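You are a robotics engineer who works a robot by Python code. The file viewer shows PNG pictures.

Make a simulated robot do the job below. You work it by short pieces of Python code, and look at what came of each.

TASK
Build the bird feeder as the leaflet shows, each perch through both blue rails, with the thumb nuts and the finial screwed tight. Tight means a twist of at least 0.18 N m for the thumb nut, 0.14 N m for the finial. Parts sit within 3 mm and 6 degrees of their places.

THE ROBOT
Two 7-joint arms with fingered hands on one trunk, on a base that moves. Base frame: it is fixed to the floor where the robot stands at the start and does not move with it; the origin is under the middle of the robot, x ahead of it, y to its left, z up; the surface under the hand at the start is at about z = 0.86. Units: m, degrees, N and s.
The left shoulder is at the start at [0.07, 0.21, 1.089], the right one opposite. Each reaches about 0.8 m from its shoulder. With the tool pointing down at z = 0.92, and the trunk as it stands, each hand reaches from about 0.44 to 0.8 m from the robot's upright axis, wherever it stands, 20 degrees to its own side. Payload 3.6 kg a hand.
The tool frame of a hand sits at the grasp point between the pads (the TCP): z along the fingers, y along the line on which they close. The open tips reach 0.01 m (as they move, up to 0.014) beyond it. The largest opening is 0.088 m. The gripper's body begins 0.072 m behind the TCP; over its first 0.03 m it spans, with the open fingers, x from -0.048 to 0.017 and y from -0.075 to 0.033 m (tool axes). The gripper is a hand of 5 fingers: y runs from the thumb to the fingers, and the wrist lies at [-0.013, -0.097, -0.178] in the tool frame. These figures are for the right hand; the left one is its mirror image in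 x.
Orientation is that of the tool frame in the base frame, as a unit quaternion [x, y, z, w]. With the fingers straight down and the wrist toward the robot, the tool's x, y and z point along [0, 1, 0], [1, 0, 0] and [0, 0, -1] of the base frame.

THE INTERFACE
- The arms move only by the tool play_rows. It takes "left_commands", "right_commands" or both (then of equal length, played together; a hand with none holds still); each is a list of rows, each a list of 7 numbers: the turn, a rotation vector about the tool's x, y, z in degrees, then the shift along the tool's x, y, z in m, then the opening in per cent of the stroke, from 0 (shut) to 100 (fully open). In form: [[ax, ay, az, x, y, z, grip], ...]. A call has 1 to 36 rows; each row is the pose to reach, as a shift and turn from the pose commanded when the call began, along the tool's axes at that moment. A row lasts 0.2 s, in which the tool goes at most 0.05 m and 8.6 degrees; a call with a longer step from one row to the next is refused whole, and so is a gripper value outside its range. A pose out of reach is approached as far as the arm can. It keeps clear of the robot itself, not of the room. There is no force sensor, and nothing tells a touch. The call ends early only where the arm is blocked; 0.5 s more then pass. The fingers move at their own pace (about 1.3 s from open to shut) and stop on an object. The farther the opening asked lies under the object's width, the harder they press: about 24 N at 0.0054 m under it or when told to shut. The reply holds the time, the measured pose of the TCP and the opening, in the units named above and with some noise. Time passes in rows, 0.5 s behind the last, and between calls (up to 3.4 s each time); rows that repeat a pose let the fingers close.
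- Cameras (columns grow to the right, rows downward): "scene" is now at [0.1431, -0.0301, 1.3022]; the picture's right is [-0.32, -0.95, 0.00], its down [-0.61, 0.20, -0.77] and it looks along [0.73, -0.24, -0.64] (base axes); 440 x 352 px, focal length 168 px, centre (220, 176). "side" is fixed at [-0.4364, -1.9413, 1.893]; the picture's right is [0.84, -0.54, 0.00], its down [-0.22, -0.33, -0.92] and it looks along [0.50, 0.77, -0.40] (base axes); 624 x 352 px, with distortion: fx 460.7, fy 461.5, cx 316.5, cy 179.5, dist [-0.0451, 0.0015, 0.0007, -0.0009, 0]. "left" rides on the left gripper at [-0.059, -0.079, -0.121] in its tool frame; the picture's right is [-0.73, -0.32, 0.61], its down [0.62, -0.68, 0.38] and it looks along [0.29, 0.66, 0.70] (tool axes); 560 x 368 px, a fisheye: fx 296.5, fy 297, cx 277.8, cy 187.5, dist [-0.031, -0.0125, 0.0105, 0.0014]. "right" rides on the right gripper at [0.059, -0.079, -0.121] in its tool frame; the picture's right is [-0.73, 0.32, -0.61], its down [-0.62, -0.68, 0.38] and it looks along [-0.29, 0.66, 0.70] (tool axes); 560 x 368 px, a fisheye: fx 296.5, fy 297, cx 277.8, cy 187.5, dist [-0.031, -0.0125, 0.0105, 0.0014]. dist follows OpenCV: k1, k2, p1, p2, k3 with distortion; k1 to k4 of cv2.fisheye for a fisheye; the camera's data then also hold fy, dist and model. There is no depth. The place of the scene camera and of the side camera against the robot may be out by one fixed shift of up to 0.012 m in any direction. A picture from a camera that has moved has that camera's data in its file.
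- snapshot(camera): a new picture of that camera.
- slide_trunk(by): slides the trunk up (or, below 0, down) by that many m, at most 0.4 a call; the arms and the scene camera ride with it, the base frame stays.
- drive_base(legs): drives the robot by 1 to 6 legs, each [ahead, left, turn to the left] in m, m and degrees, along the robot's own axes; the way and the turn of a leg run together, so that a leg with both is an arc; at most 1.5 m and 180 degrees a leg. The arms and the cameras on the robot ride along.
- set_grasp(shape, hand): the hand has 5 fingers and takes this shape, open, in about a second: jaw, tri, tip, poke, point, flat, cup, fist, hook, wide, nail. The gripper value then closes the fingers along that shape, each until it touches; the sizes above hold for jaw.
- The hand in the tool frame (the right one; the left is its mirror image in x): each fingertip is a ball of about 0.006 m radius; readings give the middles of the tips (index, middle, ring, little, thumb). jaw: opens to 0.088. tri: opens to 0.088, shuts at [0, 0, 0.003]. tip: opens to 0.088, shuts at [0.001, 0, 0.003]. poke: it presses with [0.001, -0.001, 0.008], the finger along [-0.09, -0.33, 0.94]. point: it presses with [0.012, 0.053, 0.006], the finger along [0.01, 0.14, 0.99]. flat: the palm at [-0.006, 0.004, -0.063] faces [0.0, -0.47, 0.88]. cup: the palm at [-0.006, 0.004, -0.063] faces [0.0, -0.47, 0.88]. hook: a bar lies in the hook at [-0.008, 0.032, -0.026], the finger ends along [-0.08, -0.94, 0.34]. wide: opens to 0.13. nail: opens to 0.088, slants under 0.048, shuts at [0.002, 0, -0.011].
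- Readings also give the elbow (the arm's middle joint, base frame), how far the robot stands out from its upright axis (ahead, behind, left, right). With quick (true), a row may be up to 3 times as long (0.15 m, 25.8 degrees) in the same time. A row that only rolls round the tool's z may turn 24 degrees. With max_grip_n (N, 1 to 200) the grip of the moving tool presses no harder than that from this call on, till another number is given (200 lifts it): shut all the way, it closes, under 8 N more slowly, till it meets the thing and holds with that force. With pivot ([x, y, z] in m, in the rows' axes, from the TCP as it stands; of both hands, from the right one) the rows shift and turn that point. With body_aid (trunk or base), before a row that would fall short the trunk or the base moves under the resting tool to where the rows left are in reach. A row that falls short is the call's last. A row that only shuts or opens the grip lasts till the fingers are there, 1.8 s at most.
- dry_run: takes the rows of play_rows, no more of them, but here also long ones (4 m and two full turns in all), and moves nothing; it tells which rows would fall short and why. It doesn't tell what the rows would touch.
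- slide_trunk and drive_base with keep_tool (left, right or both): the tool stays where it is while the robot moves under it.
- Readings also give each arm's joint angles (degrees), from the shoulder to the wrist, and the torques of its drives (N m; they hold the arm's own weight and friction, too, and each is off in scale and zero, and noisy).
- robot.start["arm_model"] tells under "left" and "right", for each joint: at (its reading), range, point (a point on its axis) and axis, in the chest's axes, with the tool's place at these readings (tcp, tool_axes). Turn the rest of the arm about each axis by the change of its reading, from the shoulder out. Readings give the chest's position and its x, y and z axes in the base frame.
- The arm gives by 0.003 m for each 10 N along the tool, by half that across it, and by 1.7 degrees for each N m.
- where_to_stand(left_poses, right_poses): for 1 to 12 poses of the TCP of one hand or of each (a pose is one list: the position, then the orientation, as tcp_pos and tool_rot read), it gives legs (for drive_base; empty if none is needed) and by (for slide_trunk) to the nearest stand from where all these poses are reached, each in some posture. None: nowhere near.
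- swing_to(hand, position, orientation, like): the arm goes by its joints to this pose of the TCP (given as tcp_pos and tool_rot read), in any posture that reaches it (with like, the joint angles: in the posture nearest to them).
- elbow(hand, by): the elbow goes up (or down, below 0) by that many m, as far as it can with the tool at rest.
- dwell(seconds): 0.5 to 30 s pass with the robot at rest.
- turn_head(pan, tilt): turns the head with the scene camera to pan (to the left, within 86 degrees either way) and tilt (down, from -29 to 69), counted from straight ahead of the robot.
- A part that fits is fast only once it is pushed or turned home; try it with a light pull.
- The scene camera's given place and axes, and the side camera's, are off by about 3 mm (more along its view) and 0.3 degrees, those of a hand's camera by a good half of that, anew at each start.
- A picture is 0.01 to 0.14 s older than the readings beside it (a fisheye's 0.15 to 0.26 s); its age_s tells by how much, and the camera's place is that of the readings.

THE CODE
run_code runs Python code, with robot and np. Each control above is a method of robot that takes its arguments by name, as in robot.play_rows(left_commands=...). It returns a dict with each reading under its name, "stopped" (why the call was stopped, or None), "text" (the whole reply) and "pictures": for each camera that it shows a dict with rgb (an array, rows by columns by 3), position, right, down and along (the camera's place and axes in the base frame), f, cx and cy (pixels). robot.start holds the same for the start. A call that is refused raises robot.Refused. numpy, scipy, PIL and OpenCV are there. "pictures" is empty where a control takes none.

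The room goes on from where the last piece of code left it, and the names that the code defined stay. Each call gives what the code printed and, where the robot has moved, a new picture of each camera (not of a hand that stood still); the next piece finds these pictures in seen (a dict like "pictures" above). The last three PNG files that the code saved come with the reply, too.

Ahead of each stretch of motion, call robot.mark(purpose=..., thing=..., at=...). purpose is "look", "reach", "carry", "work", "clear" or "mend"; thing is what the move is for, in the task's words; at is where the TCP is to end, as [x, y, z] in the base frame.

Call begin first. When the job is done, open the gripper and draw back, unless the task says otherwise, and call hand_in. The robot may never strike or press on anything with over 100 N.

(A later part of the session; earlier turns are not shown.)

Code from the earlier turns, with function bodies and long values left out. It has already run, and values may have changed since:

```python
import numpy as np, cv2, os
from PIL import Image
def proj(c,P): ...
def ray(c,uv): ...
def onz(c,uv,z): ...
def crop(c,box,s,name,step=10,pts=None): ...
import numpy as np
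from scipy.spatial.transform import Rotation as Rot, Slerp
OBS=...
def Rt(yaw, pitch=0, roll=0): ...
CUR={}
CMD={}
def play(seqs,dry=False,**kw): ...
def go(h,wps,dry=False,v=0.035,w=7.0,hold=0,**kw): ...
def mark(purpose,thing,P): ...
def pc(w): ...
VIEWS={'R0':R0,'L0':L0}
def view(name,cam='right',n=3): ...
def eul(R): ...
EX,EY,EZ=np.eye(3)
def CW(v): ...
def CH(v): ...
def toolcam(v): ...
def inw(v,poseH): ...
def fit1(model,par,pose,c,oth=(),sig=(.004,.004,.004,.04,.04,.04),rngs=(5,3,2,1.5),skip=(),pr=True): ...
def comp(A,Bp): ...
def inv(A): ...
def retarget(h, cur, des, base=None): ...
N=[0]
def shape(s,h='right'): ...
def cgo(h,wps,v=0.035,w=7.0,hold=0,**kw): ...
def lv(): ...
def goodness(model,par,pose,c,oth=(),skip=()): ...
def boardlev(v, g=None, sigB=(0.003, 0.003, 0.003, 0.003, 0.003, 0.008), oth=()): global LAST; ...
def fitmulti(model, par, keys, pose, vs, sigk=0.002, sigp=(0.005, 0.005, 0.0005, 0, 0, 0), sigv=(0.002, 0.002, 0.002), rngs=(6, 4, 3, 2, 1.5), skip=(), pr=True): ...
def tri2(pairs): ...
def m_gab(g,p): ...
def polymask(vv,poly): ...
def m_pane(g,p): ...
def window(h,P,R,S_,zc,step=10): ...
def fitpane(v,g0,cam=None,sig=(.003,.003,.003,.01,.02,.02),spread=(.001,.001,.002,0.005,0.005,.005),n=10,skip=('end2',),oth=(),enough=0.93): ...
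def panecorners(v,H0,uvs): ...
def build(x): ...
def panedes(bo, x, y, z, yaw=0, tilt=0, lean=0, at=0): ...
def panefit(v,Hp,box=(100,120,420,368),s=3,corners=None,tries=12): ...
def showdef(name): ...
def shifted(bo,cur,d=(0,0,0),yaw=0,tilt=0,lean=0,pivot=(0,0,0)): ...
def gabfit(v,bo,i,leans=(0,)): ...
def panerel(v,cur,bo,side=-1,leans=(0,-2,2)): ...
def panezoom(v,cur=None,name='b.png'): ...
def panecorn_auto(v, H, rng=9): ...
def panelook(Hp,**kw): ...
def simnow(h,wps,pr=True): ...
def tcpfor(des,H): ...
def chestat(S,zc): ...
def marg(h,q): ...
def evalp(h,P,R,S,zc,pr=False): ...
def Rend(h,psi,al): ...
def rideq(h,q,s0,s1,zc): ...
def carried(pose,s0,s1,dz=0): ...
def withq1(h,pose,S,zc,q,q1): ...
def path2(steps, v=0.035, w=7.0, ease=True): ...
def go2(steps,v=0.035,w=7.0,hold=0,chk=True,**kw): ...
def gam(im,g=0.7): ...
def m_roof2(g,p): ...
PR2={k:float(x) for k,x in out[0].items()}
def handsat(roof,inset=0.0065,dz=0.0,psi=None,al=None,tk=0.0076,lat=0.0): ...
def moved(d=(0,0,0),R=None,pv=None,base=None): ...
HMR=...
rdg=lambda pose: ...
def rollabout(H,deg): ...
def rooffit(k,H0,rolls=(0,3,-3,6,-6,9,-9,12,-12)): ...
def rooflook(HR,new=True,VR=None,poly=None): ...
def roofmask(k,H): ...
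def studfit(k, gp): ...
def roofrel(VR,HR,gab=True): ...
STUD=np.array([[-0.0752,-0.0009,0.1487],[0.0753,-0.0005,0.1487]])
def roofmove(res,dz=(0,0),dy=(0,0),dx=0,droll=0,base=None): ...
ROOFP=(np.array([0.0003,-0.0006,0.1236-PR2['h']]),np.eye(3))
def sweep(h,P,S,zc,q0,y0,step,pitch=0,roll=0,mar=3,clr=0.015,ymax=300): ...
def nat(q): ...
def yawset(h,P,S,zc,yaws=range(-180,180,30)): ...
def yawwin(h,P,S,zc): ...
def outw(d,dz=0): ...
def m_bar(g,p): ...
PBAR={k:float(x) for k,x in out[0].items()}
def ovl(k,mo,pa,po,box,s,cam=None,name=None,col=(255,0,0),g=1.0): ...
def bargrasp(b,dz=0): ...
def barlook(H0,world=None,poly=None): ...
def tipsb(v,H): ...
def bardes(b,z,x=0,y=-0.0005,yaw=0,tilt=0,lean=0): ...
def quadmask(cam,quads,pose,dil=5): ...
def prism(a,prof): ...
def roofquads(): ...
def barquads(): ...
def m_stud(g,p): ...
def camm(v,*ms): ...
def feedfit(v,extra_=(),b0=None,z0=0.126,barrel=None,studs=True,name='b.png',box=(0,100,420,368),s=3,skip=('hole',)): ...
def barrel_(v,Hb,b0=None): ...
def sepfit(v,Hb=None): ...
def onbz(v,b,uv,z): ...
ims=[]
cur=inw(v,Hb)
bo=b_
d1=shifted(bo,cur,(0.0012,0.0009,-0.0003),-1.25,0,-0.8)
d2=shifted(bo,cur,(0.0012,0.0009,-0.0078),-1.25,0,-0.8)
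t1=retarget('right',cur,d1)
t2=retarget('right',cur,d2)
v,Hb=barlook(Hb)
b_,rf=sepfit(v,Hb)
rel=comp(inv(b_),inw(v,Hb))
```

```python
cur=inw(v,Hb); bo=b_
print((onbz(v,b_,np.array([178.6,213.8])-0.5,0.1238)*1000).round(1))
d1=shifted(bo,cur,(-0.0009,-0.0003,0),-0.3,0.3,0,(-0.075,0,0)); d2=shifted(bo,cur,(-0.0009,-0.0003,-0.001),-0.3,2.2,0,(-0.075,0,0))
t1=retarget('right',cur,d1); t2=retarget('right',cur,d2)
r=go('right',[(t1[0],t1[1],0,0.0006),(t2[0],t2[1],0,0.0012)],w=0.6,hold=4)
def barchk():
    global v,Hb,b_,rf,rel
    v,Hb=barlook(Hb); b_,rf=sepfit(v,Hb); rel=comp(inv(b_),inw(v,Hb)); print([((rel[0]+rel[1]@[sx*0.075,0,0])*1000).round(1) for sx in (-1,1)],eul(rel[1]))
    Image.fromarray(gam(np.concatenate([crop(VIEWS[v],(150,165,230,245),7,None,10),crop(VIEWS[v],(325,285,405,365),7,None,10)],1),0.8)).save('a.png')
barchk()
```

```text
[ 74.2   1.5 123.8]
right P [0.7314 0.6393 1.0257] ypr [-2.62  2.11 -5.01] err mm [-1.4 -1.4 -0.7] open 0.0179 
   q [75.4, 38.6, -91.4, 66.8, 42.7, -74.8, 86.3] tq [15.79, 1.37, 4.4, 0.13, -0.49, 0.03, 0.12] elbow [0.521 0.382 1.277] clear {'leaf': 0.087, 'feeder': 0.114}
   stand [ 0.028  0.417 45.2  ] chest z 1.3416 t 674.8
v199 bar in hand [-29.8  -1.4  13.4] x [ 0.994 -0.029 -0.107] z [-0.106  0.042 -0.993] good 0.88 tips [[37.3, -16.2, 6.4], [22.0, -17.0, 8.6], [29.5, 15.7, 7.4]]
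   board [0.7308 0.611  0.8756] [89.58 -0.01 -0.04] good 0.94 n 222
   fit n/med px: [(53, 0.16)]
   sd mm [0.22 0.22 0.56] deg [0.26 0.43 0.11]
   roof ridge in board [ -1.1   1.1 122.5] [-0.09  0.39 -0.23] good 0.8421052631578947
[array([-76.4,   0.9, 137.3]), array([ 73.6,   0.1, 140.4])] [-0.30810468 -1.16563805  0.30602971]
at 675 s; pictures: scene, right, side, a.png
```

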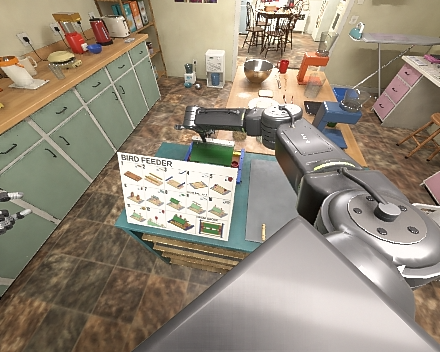

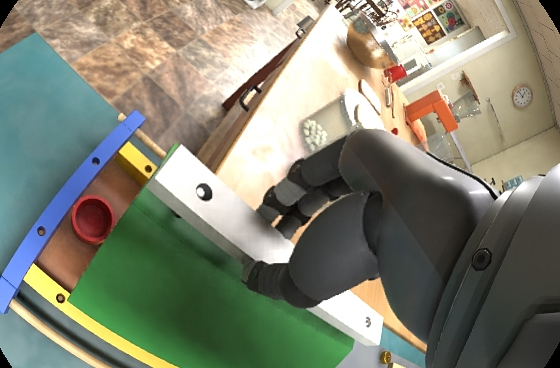

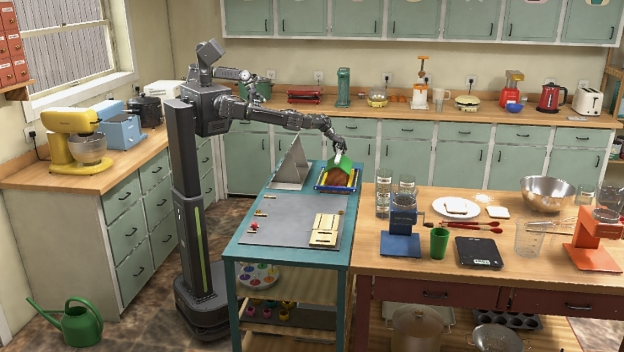

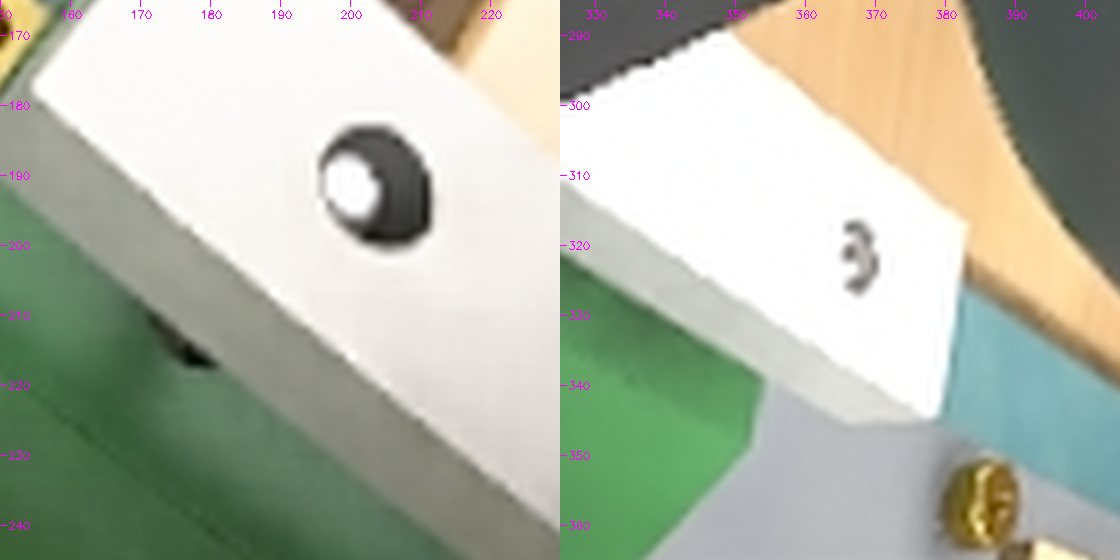

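```python
cur=inw(v,Hb); bo=b_
d2=shifted(bo,cur,(0.0005,0.0002,-0.0170),0,0.8,0)
t2=retarget('right',cur,d2)
r=go('right',[(t2[0],t2[1],0,0.003)],hold=4)
barchk()
```

```text
right P [0.7309 0.64   1.0122] ypr [-2.59  2.35 -5.61] err mm [-1.7 -1.4  3.2] open 0.0179 
   q [73.9, 36.9, -91.6, 63.9, 41.8, -73.4, 86.4] tq [12.39, -0.01, 3.47, 0.97, 0.13, 0.17, 0.13] elbow [0.521 0.39  1.268] clear {'leaf': 0.078, 'feeder': 0.101}
   stand [ 0.028  0.417 45.2  ] chest z 1.3435 t 677.3
v200 bar in hand [-30.   -1.4  12.4] x [ 0.995 -0.032 -0.099] z [-0.097  0.056 -0.994] good 0.86 tips [[37.4, -16.1, 5.9], [22.0, -16.9, 7.9], [29.6, 15.8, 6.3]]
   board [0.7305 0.6105 0.876 ] [89.57 -0.02  0.  ] good 0.94 n 216
   fit n/med px: [(51, 0.16)]
   sd mm [0.16 0.13 0.24] deg [0.18 0.15 0.08]
   roof ridge in board [ -0.4   1.4 122.9] [-0.06  0.17 -0.5 ] good 0.9
[array([-75.2,   0.9, 124.4]), array([ 74.8,   0.4, 124.8])] [-0.18604218 -0.16080449  1.03544331]
at 677 s; pictures: scene, right, side, a.png
```

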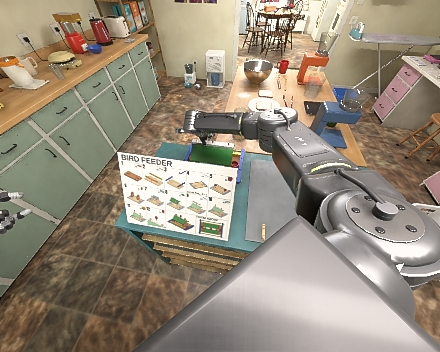

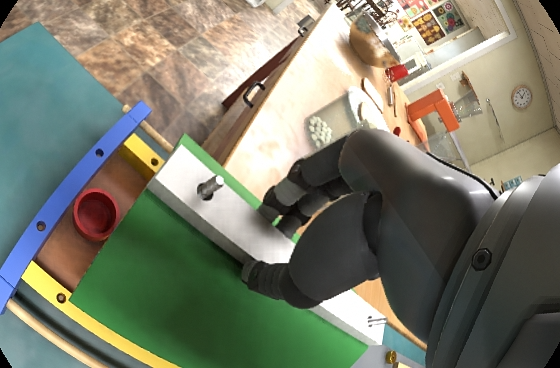

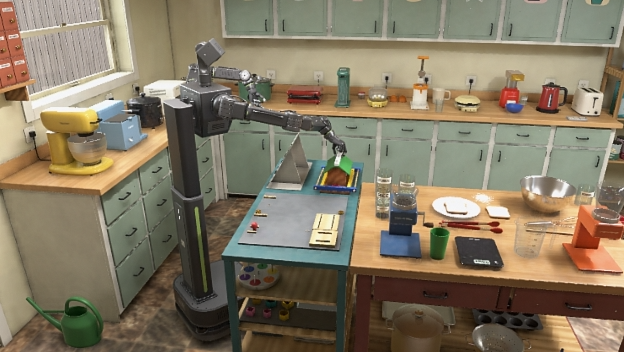

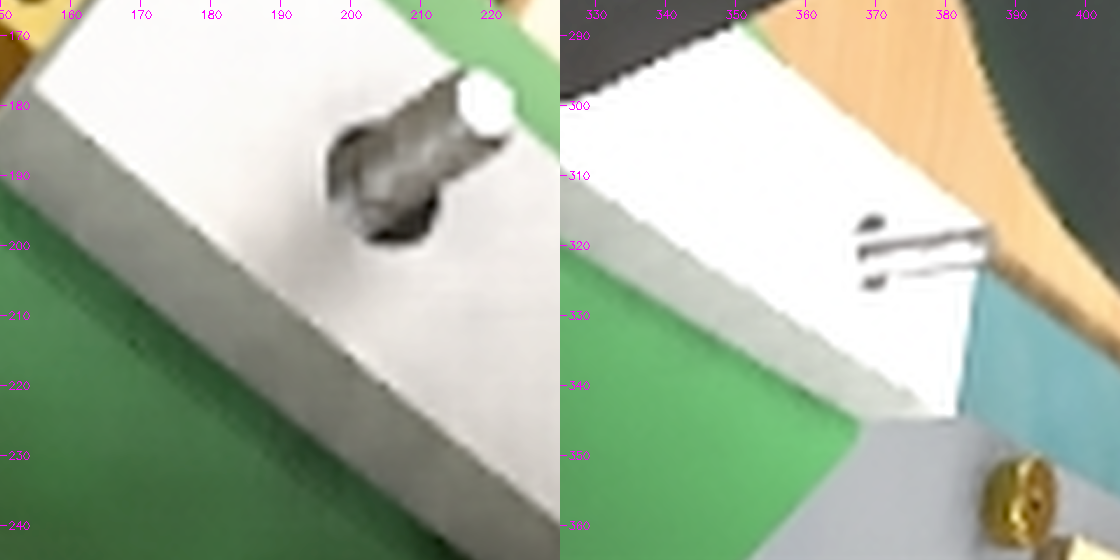

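```python
BARP=(np.array([0.0,0.0003,0.1240]),np.eye(3))
def m_wash(g,p):
    g.cur='out'; g.circle((0,0,p['t']),p['R'],n=28); g.cur='in'; g.circle((0,0,p['t']),p['r'],n=14)
    X0=len(g.X); g.cur='bot'; 
    t=(np.arange(28)*2*np.pi/28)[:,None]; rad=np.cos(t)*EX+np.sin(t)*EY; X=p['R']*rad; d=g.cam-X; d/=np.linalg.norm(d,axis=1,keepdims=True)
    g.add(X,np.cross(EZ,rad),(d*rad).sum(1)>0.3)
PW=dict(R=0.0105,r=0.0038,t=0.002)
wp=(np.array([0.650,0.043,0.8685]),np.eye(3))
ks=['v173','v175','v177','v179','v178','v176','v193','v194','v195','v129','v126']; ims=[]
for k in ks:
    uv=np.ravel(proj(CW(k),wp[0])); x,y=int(uv[0]),int(uv[1])
    if 18<x<540 and 18<y<364:
        pad=np.pad(VIEWS[k]['rgb'],((30,30),(30,30),(0,0))); im=cv2.resize(pad[y+30-20:y+30+20,x+30-20:x+30+20],None,fx=7,fy=7,interpolation=cv2.INTER_CUBIC).copy()
        cv2.putText(im,'%s %d %d'%(k,x,y),(3,14),0,0.5,(255,0,0),1); ims.append(im)
while len(ims)%4: ims.append(np.zeros_like(ims[0]))
Image.fromarray(np.concatenate([np.concatenate(ims[i:i+4],1) for i in range(0,len(ims),4)],0)).save('a.png')
```

```text
at 677 s; pictures: a.png
```

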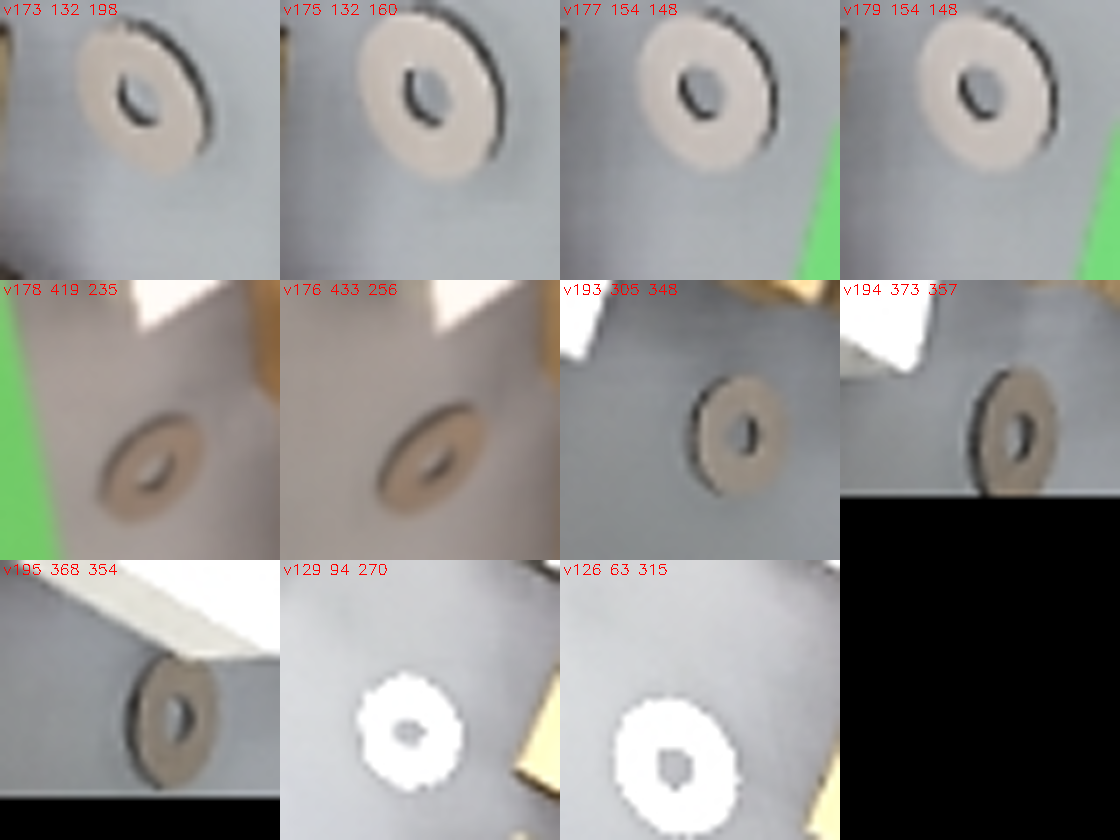

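```python
P_=tri2([('v173',(132.5,192)),('v175',(133.5,153.3)),('v177',(154.5,141.5)),('v193',(311,350.5)),('v129',(92.5,274.5)),('v126',(59.5,324.5))]); print(P_)
P_=P_[0] if isinstance(P_,tuple) else P_
wp=(np.array([P_[0],P_[1],0.8685]),np.eye(3))
for k in ('v173','v175','v177','v193','v129','v126'): VIEWS[k].setdefault('mask',np.zeros((368,560),np.uint8))
out=fitmulti(m_wash,PW,['R','r','t'],wp,['v173','v175','v177','v193','v129','v126','v195'],sigk=0.001,sigp=(.003,.003,.001,0,0,0),sigv=(.0015,.0015,.001),rngs=(4,3,2,1.5,1.5))
PW={k:float(x) for k,x in out[0].items()}; wFar=out[1]
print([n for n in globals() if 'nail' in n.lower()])
```

```text
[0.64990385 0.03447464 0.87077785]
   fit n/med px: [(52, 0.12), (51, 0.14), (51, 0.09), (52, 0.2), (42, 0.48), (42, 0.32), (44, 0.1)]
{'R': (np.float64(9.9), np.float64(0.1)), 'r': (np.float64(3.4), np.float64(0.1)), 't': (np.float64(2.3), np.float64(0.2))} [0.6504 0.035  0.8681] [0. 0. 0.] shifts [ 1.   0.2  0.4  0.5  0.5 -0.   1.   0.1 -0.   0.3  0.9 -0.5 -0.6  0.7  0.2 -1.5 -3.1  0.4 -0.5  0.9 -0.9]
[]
at 677 s; pictures: none, as the robot has not moved
```

```python
OBS['feeder']=([0.655,0.51,0.8],[0.805,0.71,1.0])
P0,R0_=CMD['right']
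for yw in (-90,-70,-50):
    print(yw)
    wps=[(P0+[0,0,0.05],R0_,0),(np.array([0.70,0.42,1.06]),Rt(yw*0.3,0,0),0),(np.array([0.651,0.06,0.93]),Rt(yw,0,0),0),(np.array([0.651,0.035,0.872]),Rt(yw,0,0),0),(np.array([0.66,0.1,0.97]),Rt(yw,0,0),0),(np.array([0.71,0.45,1.06]),Rt(0,0,0),0),(np.array([0.73,0.685,1.045]),Rt(20,0,0),0),(np.array([0.73,0.685,1.007]),Rt(20,0,0),0)]
    o=simnow('right',wps)
```

```text
-90
     [0.733 0.641 1.059] [-2.  2. -6.] [ 78.  37. -90.  65.  44. -77.  83.] [4, 0.09, 'leaf', 0.0]
     [0.7  0.42 1.06] [-27.   0.   0.] [  96.   73. -117.  102.   51.  -80.  112.] [1, 0.109, 'leaf', 0.0001]
     [0.651 0.06  0.93 ] [-90.   0.   0.] [  96.   93. -146.   77.   66.  -64.  137.] [1, 0.105, 'leaf', 0.0001]
     [0.651 0.035 0.872] [-90.   0.   0.] [  71.   78. -146.   63.   85.  -44.  138.] [1, 0.091, 'table', 0.0001]
     [0.66 0.1  0.97] [-90.   0.   0.] [  99.   96. -136.   85.   62.  -77.  137.] [1, 0.124, 'table', 0.0002]
     [0.71 0.45 1.06] [0. 0. 0.] [ 104.   74. -127.  102.   48.  -61.   91.] [1, 0.11, 'leaf', 0.0001]
     [0.73  0.685 1.045] [20.  0.  0.] [  92.   34. -121.   62.   67.  -46.   72.] [20, 0.112, 'leaf', 0.0001]
     [0.73  0.685 1.007] [20.  0.  0.] [  87.   32. -121.   57.   66.  -42.   73.] [26, 0.096, 'feeder', 0.0]
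-70
     [0.733 0.641 1.059] [-2.  2. -6.] [ 78.  37. -90.  65.  44. -77.  83.] [4, 0.09, 'leaf', 0.0]
     [0.7  0.42 1.06] [-21.   0.   0.] [  83.   76. -102.  104.   46.  -79.  104.] [1, 0.108, 'leaf', 0.0001]
     [0.651 0.06  0.93 ] [-70.   0.   0.] [  68.   97. -121.   85.   53.  -54.  131.] [2, 0.105, 'leaf', 0.0]
     [0.651 0.035 0.872] [-70.   0.   0.] [  61.   85. -131.   71.   59.  -39.  138.] [16, 0.091, 'table', 0.0001]
     [0.66 0.1  0.97] [-70.   0.   0.] [  75.  100. -117.   92.   52.  -67.  128.] [14, 0.124, 'table', 0.0001]
     [0.71 0.45 1.06] [0. 0. 0.] [  85.   76. -103.  102.   46.  -65.   87.] [9, 0.111, 'leaf', 0.0]
     [0.73  0.685 1.045] [20.  0.  0.] [  82.   37. -101.   62.   57.  -53.   67.] [17, 0.112, 'leaf', 0.0001]
     [0.73  0.685 1.007] [20.  0.  0.] [  78.   35. -102.   57.   55.  -49.   68.] [32, 0.087, 'leaf', 0.0]
-50
     [0.733 0.641 1.059] [-2.  2. -6.] [ 78.  37. -90.  65.  44. -77.  83.] [4, 0.09, 'leaf', 0.0]
     [0.7  0.42 1.06] [-15.   0.   0.] [ 75.  78. -93. 105.  44. -77.  98.] [1, 0.107, 'leaf', 0.0]
     [0.651 0.06  0.93 ] [-50.   0.   0.] [  58.  100. -116.   89.   40.  -42.  127.] [6, 0.108, 'leaf', 0.0]
     [0.651 0.035 0.872] [-50.   0.   0.] [  54.   89. -127.   75.   37.  -30.  141.] [20, 0.091, 'table', 0.0]
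     [0.66 0.1  0.97] [-50.   0.   0.] [  65.  104. -111.   97.   43.  -53.  119.] [25, 0.124, 'table', 0.0001]
     [0.71 0.45 1.06] [0. 0. 0.] [ 76.  76. -93. 102.  45. -67.  85.] [14, 0.111, 'leaf', 0.0]
     [0.73  0.685 1.045] [20.  0.  0.] [ 78.  37. -92.  62.  52. -56.  64.] [15, 0.104, 'leaf', 0.0001]
     [0.73  0.685 1.007] [20.  0.  0.] [ 74.  35. -93.  57.  51. -52.  65.] [29, 0.08, 'leaf', 0.0]
at 677 s; pictures: none, as the robot has not moved
```

```python
g=pc(0.036)
mark('clear','ridge bar',P0+[0,0,0.048])
r=go('right',[(P0+[0,0,0.003],R0_,g,0.0012),(P0+[0,0,0.048],Rt(0,1,-2),g,0.015)],hold=0)
mark('reach','first washer',[0.651,0.035,0.872])
r=shape('nail','right')
N[0]+=1; v=lv(); view(v,'right',4); VTOP=v
g=pc(0.031); Rw=Rt(-70,0,0)
wps=[(np.array([0.70,0.40,1.055]),Rt(-5,0,0),g,0.04),(np.array([0.655,0.10,0.96]),Rw,g,0.04),(np.array([0.651,0.0355,0.895]),Rw,g,0.02)]
r=cgo('right',wps,w=8,hold=4)
print(CUR['right_fingertips'])
N[0]+=1; v=lv(); view(v,'right',4); crop(VIEWS[v],(180,170,340,330),6,'a.png',20)
```

```text
right P [0.7303 0.6412 1.0552] ypr [-0.01  1.07 -2.37] err mm [-2.3 -0.3 -1.8] open 0.036 
   q [78.4, 42.2, -90.6, 71.6, 45.5, -74.3, 83.9] tq [15.85, 1.09, 5.02, 0.06, -0.4, 0.14, 0.11] elbow [0.526 0.366 1.288] clear {'leaf': 0.109}
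   stand [ 0.028  0.417 45.2  ] chest z 1.3406 t 680.4
right P [0.6502 0.0344 0.8939] ypr [-69.79  -0.07  -0.25] err mm [-0.8 -1.1 -1.1] open 0.0306 
   q [52.8, 92.5, -116.6, 77.5, 56.3, -43.6, 134.3] tq [2.58, 8.77, 2.18, -1.92, -0.24, -0.3, 0.16] elbow [0.446 0.108 1.32 ] clear {'table': 0.115}
   stand [ 0.028  0.417 45.2  ] chest z 1.3388 t 686.8
[[0.0009, 0.0216, -0.0096], [-0.0085, -0.003, -0.0405], [-0.0208, -0.0065, -0.0471], [-0.03, -0.0072, -0.0527], [0.001, -0.0217, -0.011]]
at 687 s; pictures: scene, right, side, a.png
```

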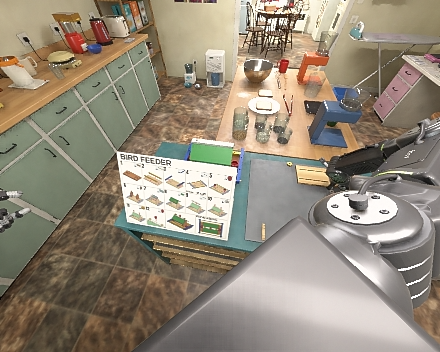

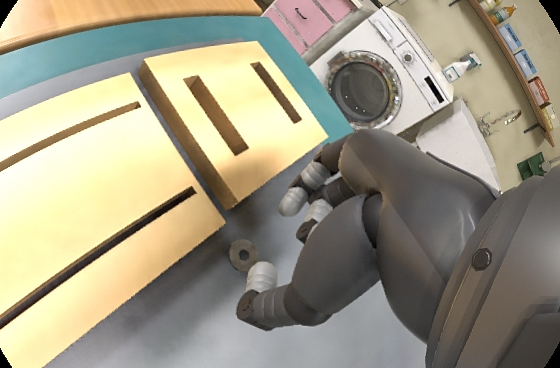

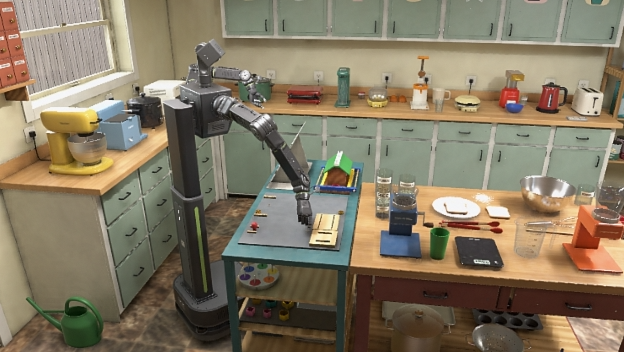

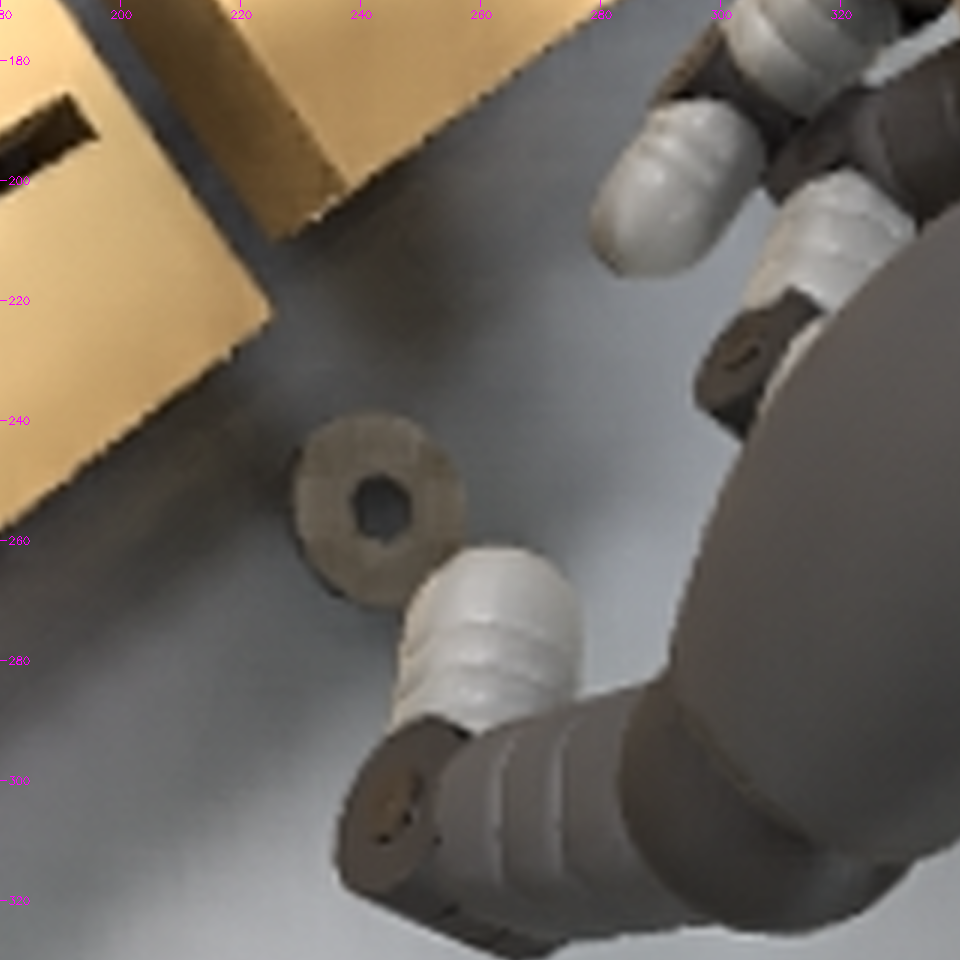

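```python
HMN=[(232,305),(243,288),(244,270),(252,260),(266,258),(279,266),(282,280),(290,275),(296,245),(276,218),(275,200),(300,160),(345,122),(560,120),(560,368),(420,368),(420,340),(385,300),(372,283),(345,300),(325,326),(290,330),(265,334),(236,324)]
polymask(v,HMN)
W1=fit1(m_wash,PW,wFar,CW(v),sig=(.003,.003,.0007,0,0,0),rngs=(6,4,2,1.5)); print(W1[0],goodness(m_wash,PW,W1,CW(v),[]))
W2=fit1(m_wash,PW,W1,CW(v),sig=(.003,.003,.005,0,0,0),rngs=(2,1.5)); print(W2[0])
ovl(v,m_wash,PW,W1,(215,225,275,285),12,name='a.png')
tc=toolcam(v); tips=np.array(VIEWS[v]['tips'])[[0,4]]; print('tips world',(tips@tc[1].T+tc[0]).round(4),'tc',tc[0],CMD['right'][0])
# racks' top edges
print(onz(CW(v),np.array([237,201.5]),0.888),onz(CW(v),np.array([225.5,210]),0.868),onz(CW(v),np.array([225,222]),0.879))
```

```text
fit n/med px: [(42, 0.17)]
   sd mm [0.15 0.39 0.61] deg [0. 0. 0.]
[0.65121563 0.03587118 0.86780546] 0.9302325581395349
   fit n/med px: [(42, 0.14)]
   sd mm [0.24 0.77 1.23] deg [0. 0. 0.]
[0.65100656 0.03511654 0.86659004]
tips world [[0.6599 0.0142 0.9033]
 [0.645  0.0549 0.9047]] tc [0.65155409 0.03416599 0.89370314] [0.651  0.0355 0.895 ]
[0.67881055 0.03108285 0.888     ] [0.67839898 0.0264712  0.868     ] [0.67341722 0.03906955 0.879     ]
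at 687 s; pictures: a.png
```

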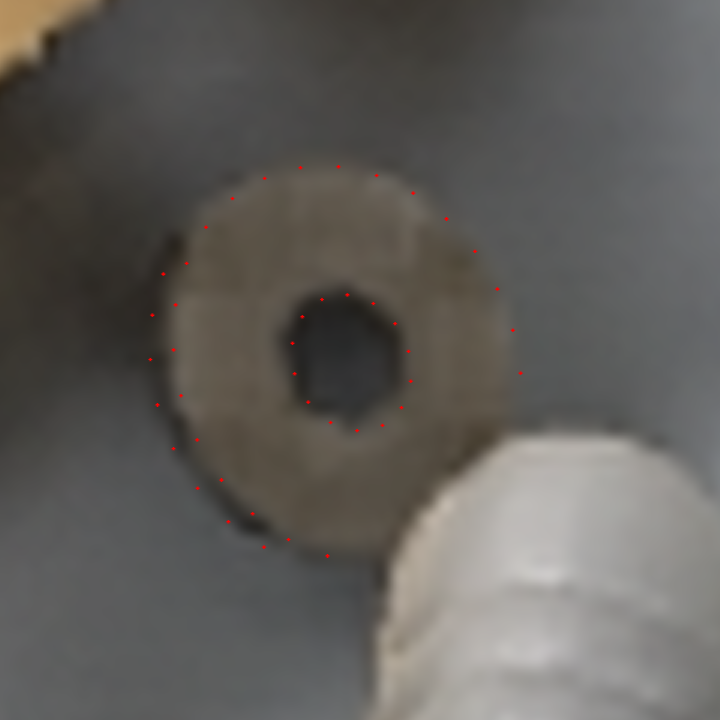

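```python
P0,R0_=CMD['right']; Pc=P0+[-0.0011,0.0011,-0.0305]
mark('reach','first washer',Pc)
r=go('right',[(Pc+[0,0,0.005],R0_,g,0.008),(Pc,R0_,g,0.002)],hold=3)
print(CUR['right_fingertips'][0],CUR['right_fingertips'][4])
def washlook(W0,poly=None,sig=(.003,.003,.001,0,0,0),hand=False,box=(225,200,315,290)):
    N[0]+=1; v=lv(); view(v,'right',4); polymask(v,poly or HMN); c=CH(v) if hand else CW(v)
    W=fit1(m_wash,PW,W0,c,sig=sig,rngs=(5,3,2,1.5),pr=False); gd=goodness(m_wash,PW,W,c,[])
    H=W if hand else comp(inv(toolcam(v)),W); print(v,'washer in tool',(H[0]*1000).round(1),'n',H[1][:,2].round(3),'good %.2f'%gd)
    ovl(v,m_wash,PW,W,box,9,cam=c,name='a.png',g=0.7); return v,W
v,W1=washlook(W1)
```

```text
right P [0.6498 0.0349 0.8645] ypr [-69.79   0.04  -0.23] err mm [-0.1 -1.7  0. ] open 0.0311 
   q [49.2, 86.5, -119.0, 71.9, 57.7, -39.2, 138.3] tq [2.77, 8.0, 1.39, -1.74, -0.14, -0.15, 0.1] elbow [0.461 0.122 1.3  ] clear {'table': 0.085}
   stand [ 0.028  0.417 45.2  ] chest z 1.3388 t 689.9
[0.0008, 0.0209, -0.0108] [0.001, -0.0217, -0.011]
v203 washer in tool [ 0.7 -0.1 -3.5] n [-0.003 -0.001 -1.   ] good 0.94
at 690 s; pictures: scene, right, side, a.png
```

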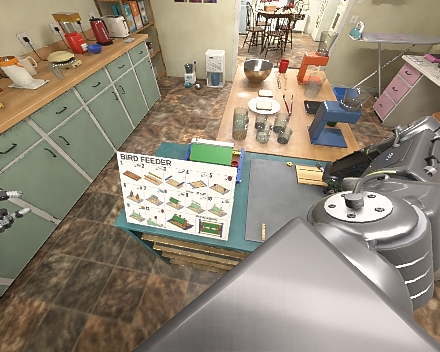

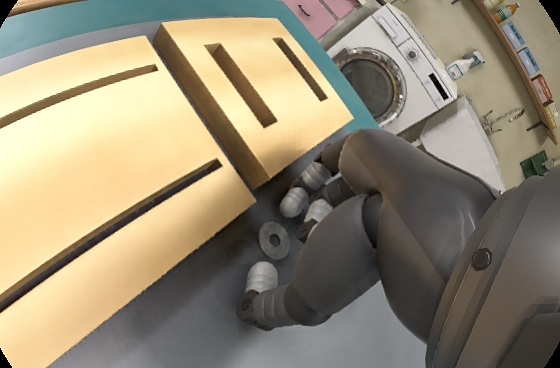

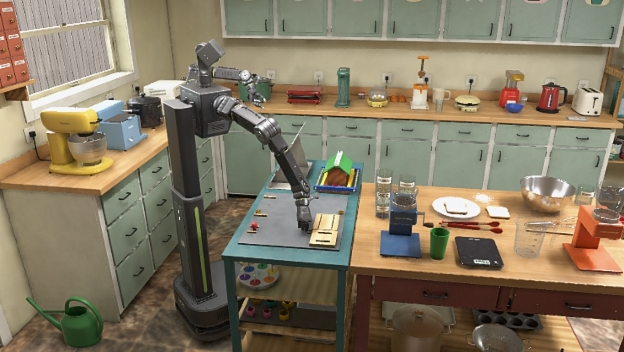

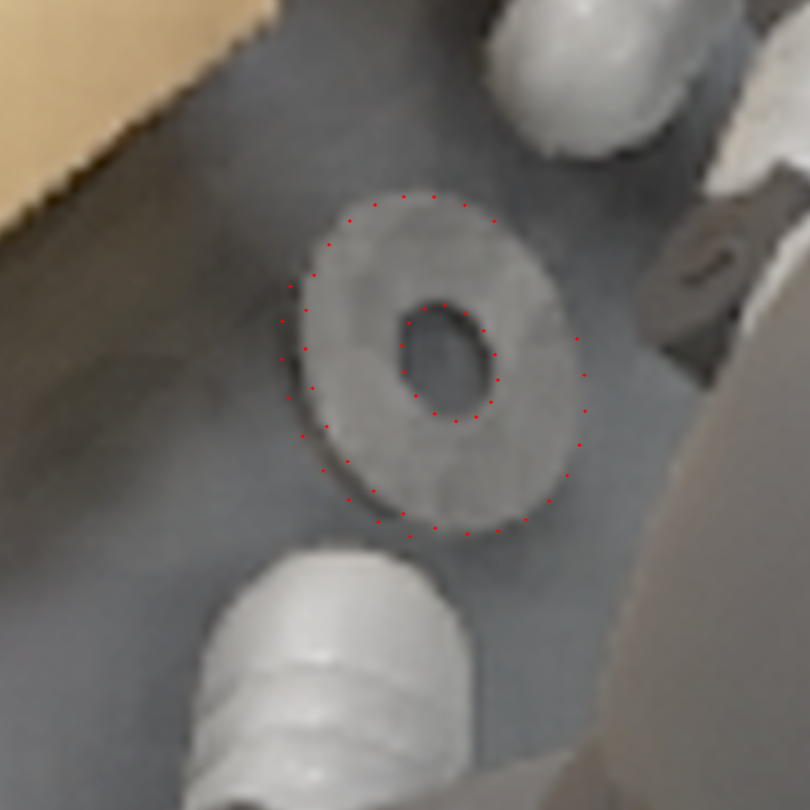

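```python
Pc=CMD['right'][0]+[0,0,-0.001]
s=[(Pc,R0_,g)]*2+[(Pc,R0_,0)]*3
r=play({'right':s},max_grip_n=5)
print(CUR['right_fingertips'][0],CUR['right_fingertips'][4])
mark('carry','first washer',[0.73,0.685,1.005])
r=go('right',[(Pc+[0,0,0.032],R0_,0,0.008)],hold=3)
print(CUR['right_fingertips'][0],CUR['right_fingertips'][4])
N[0]+=1; v=lv(); view(v,'right',4); crop(VIEWS[v],(215,180,335,300),8,'a.png',10)
```

```text
right P [0.6495 0.0354 0.8641] ypr [-69.79  -0.09  -0.13] err mm [-0.4 -1.2  0.6] open 0.014 
   q [49.1, 86.3, -119.0, 71.7, 57.7, -39.1, 138.4] tq [2.54, 7.08, 1.48, -1.7, -0.1, 0.08, 0.07] elbow [0.46  0.125 1.301] clear {'table': 0.083}
   stand [ 0.028  0.417 45.2  ] chest z 1.338 t 692.0
[0.0029, 0.0126, -0.011] [0.0016, -0.0154, -0.011]
right P [0.6495 0.0354 0.8953] ypr [-69.79  -0.07  -0.25] err mm [-0.4 -1.2 -0.2] open 0.0131 
   q [51.7, 92.7, -115.3, 78.2, 55.9, -44.0, 134.8] tq [2.09, 9.04, 2.23, -2.32, -0.29, -0.21, 0.14] elbow [0.444 0.105 1.322] clear {'table': 0.116}
   stand [ 0.028  0.417 45.2  ] chest z 1.3393 t 693.9
[0.0026, 0.0108, -0.0099] [0.0014, -0.0152, -0.0112]
at 694 s; pictures: scene, right, side, a.png
```

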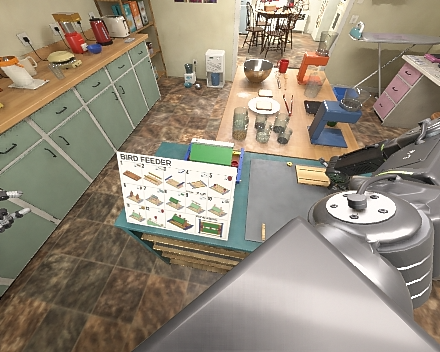

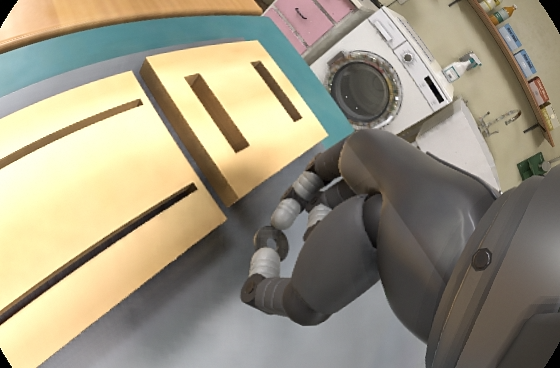

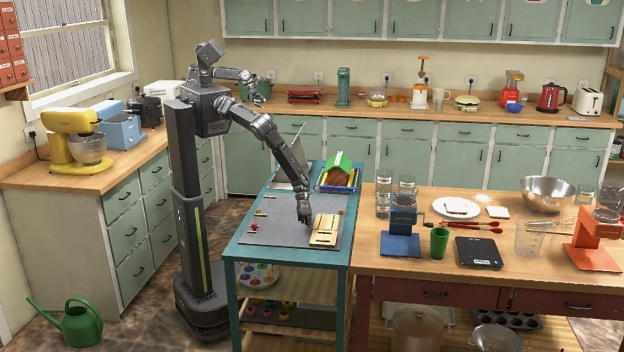

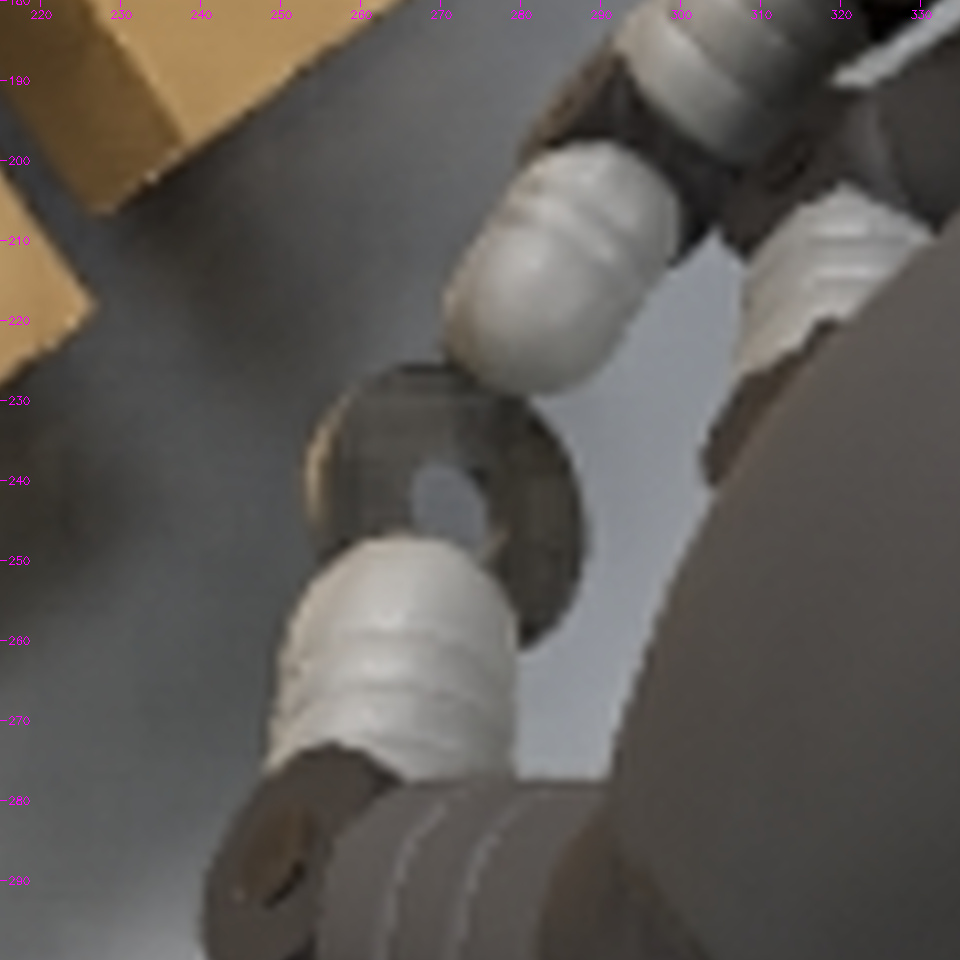

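```python
HMW=[(238,292),(247,274),(249,258),(256,246),(266,244.5),(276,248),(281,256),(282,275),(290,274),(300,245),(292,226),(283,231.5),(274,229),(268,221),(272,205),(300,160),(345,122),(560,120),(560,368),(420,368),(420,340),(385,300),(372,283),(345,300),(325,326),(290,330),(265,324),(240,312)]
def washfit(v,H0,poly=None,n=20,name='a.png',pr=True):
    polymask(v,poly or HMW); c=CH(v); res_=[]; rs=np.random.RandomState(0)
    for i in range(n):
        g0=(H0[0]+rs.randn(3)*[.0007,.0007,.001]*(i>0),Rot.from_rotvec(rs.randn(3)*[.1,.25,0]*(i>0)).as_matrix()@H0[1])
        W=fit1(m_wash,PW,g0,c,sig=(.002,.002,.002,.3,.3,0),rngs=(3,2,1.5,1.2),pr=False); gd=goodness(m_wash,PW,W,c,[]); res_.append((gd,W))
        if gd>0.95 and i>3: break
    res_.sort(key=lambda x:-x[0])
    if pr:
        for gd,W in res_[:4]: print('   ',v,'washer in tool',(W[0]*1000).round(1),'n',W[1][:,2].round(3),'good %.2f'%gd)
    W=res_[0][1]
    if name: ovl(v,m_wash,PW,W,(240,210,300,275),13,cam=c,name=name,g=0.6)
    return W
Hw=washfit(v,(np.array([0.002,-0.002,-0.0045]),np.diag([1.,-1,-1])))
```

```text
v204 washer in tool [ 1.  -3.  -3.7] n [ 0.031 -0.048 -0.998] good 0.86
    v204 washer in tool [ 1.2 -3.2 -4. ] n [ 0.021 -0.056 -0.998] good 0.86
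    v204 washer in tool [ 1.1 -3.  -3.8] n [ 0.028 -0.048 -0.998] good 0.86
    v204 washer in tool [ 1.2 -3.2 -4.1] n [ 0.018 -0.057 -0.998] good 0.86
at 694 s; pictures: a.png
```

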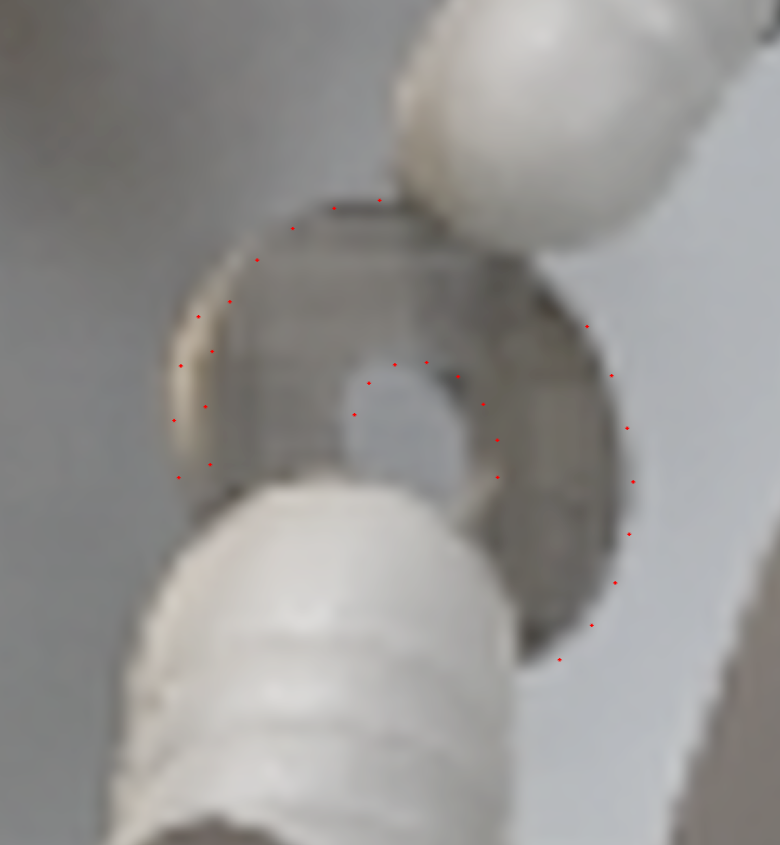

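```python
polymask(VTOP,[(210,320),(232,300),(262,285),(290,250),(310,215),(272,195),(270,165),(345,122),(560,120),(560,368),(420,368),(420,340),(385,300),(372,283),(345,292),(300,326),(262,346),(215,352)])
crop(VIEWS[VTOP],(0,100,420,368),3,'a.png',50)
b_,rf=sepfit(VTOP)
bf=fit1(m_bar,PBAR,comp(b_,BARP),CW(VTOP),sig=(.002,.002,.002,.01,.01,.01),rngs=(4,3,2,1.5),skip=('hole',)); rr=comp(inv(b_),bf); print((rr[0]*1000).round(1),eul(rr[1]).round(2),goodness(m_bar,PBAR,bf,CW(VTOP),[]))
print(b_[0],eul(b_[1]))
```

```text
board [0.7308 0.6109 0.8755] [89.55 -0.01 -0.07] good 0.90 n 223
   fit n/med px: [(87, 0.23)]
   sd mm [0.17 0.14 0.3 ] deg [0.19 0.15 0.1 ]
   roof ridge in board [ -1.3  -0.1 125.9] [-0.01 -0.46  1.67] good 0.6090225563909775
   fit n/med px: [(79, 0.1)]
   sd mm [0.24 0.15 0.46] deg [0.28 0.43 0.14]
[ -0.4   0.5 124.9] [-0.41  0.08  0.45] 0.9439252336448598
[0.73075805 0.61093772 0.8754725 ] [89.55015179 -0.00897285 -0.06951213]
at 694 s; pictures: a.png
```

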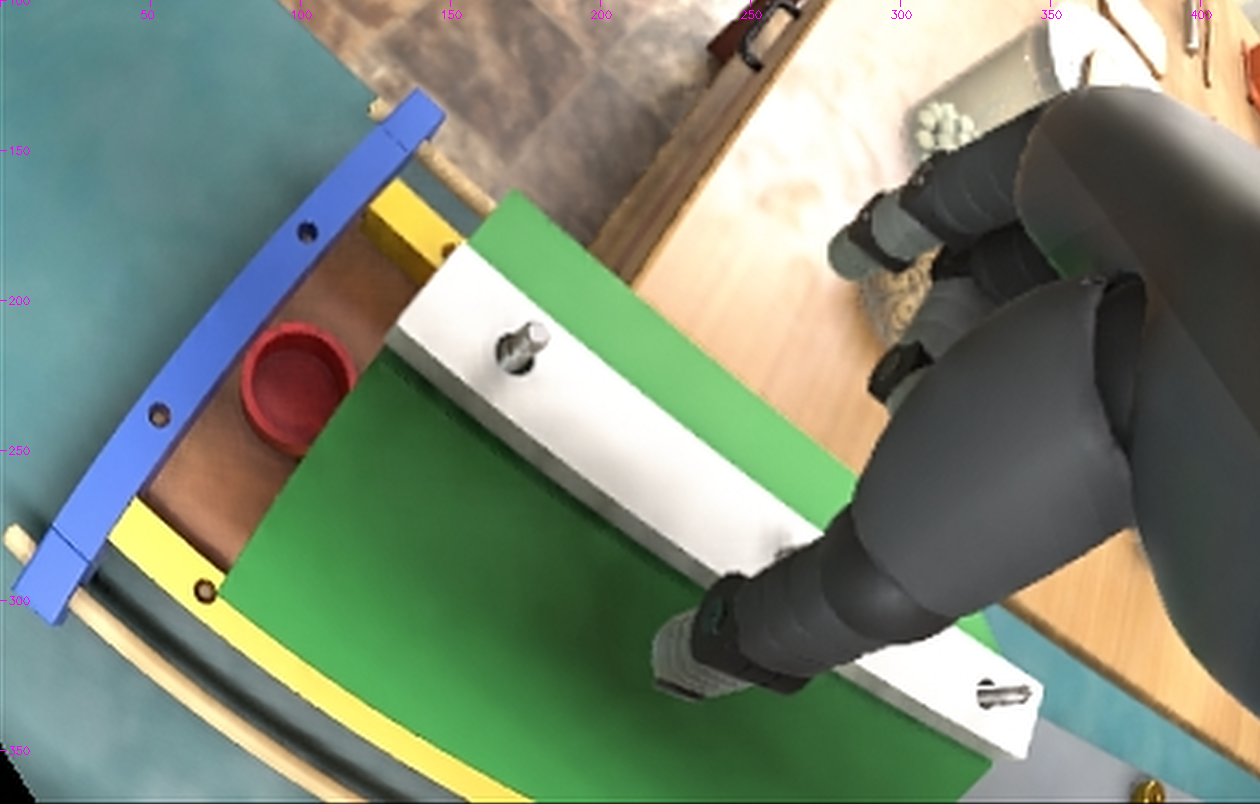

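```python
def m_top(g,p):
    a,w,h=PBAR['a'],PBAR['w'],PBAR['h']
    g.cur='bar'; g.box((-a,-w,0),(a,w,h),n=(40,5,2))
    A,f,W,Hh,e=[PR2[k] for k in ('a','f','w','h','e')]; sl=np.array([0,W-f,e-Hh]); sl/=np.linalg.norm(sl); nn=np.array([0,-sl[2],sl[1]])
    tr=lambda x,y,z:(x+p['rx'],y+p['ry']+x*p['rk']/0.075,z-Hh+p['rz'])
    for sy in (-1,1):
        n1=nn*[1,sy,1]; g.cur='eave'; g.line(tr(-A,sy*W,e),tr(A,sy*W,e),36,[n1])
        for sx in (-1,1): g.cur='end'; g.line(tr(sx*A,sy*f,Hh),tr(sx*A,sy*W,e),14,[n1])
    for i,sx in ((0,-1),(1,1)):
        x,y=sx*0.075+p['s%dx'%i],p['s%dy'%i]
        g.cur='stud%d'%i; g.sil((x,y,h+p['z%d'%i]),(x,y,p['zt']-0.001),0.003,4); g.cur='tip%d'%i; g.circle((x,y,p['zt']),0.0021,n=8)
    g.cur='studc'; g.sil((0,0,h+0.002),(0,0,h+PBAR['sh']-0.001),PBAR['sr'],3)
PTOP=dict(rx=0.,ry=0.,rk=0.,rz=0.,s0x=0.,s0y=0.,s1x=0.,s1y=0.,zt=0.0243,z0=0.003,z1=0.003)
out=fitmulti(m_top,PTOP,['rx','ry','rk','rz','s0x','s0y','s1x','s1y','zt'],bf,[VTOP,'v200'],sigk=0.001,sigp=(.002,.002,.002,.005,.005,.01),sigv=(.0015,.0015,.0015),rngs=(3,2,1.5,1.5))
PTOP={k:float(x) for k,x in out[0].items()}; TOPW=fit1(m_top,PTOP,out[1],CW(VTOP),sig=(.002,.002,.002,.005,.005,.01)); print(TOPW[0],eul(TOPW[1]))
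ovl(VTOP,m_top,PTOP,TOPW,(60,140,400,368),3.5 and 3,name='a.png')
def studpos(T_,i): return T_[0]+T_[1]@[(2*i-1)*0.075+PTOP['s%dx'%i],PTOP['s%dy'%i],PTOP['zt']]
print(studpos(TOPW,0),studpos(TOPW,1))
```

```text
fit n/med px: [(206, 0.12), (186, 0.22)]
{'rx': (np.float64(-0.6), np.float64(0.1)), 'ry': (np.float64(0.0), np.float64(0.3)), 'rk': (np.float64(0.3), np.float64(0.1)), 'rz': (np.float64(-0.6), np.float64(0.3)), 's0x': (np.float64(-0.2), np.float64(0.6)), 's0y': (np.float64(0.6), np.float64(0.3)), 's1x': (np.float64(0.5), np.float64(0.2)), 's1y': (np.float64(-0.2), np.float64(0.3)), 'zt': (np.float64(23.8), np.float64(0.4))} [0.73   0.6104 1.0006] [89.3 -0.2  0.5] shifts [-0.1 -0.1  0.1 -0.   0.   0. ]
   fit n/med px: [(206, 0.11)]
   sd mm [0.08 0.07 0.16] deg [0.09 0.07 0.05]
[0.72991675 0.6103462  1.00069402] [89.28933343 -0.2094823   0.53350108]
[0.72860745 0.53508303 1.02417549] [0.73130691 0.68578904 1.02471885]
at 694 s; pictures: a.png
```

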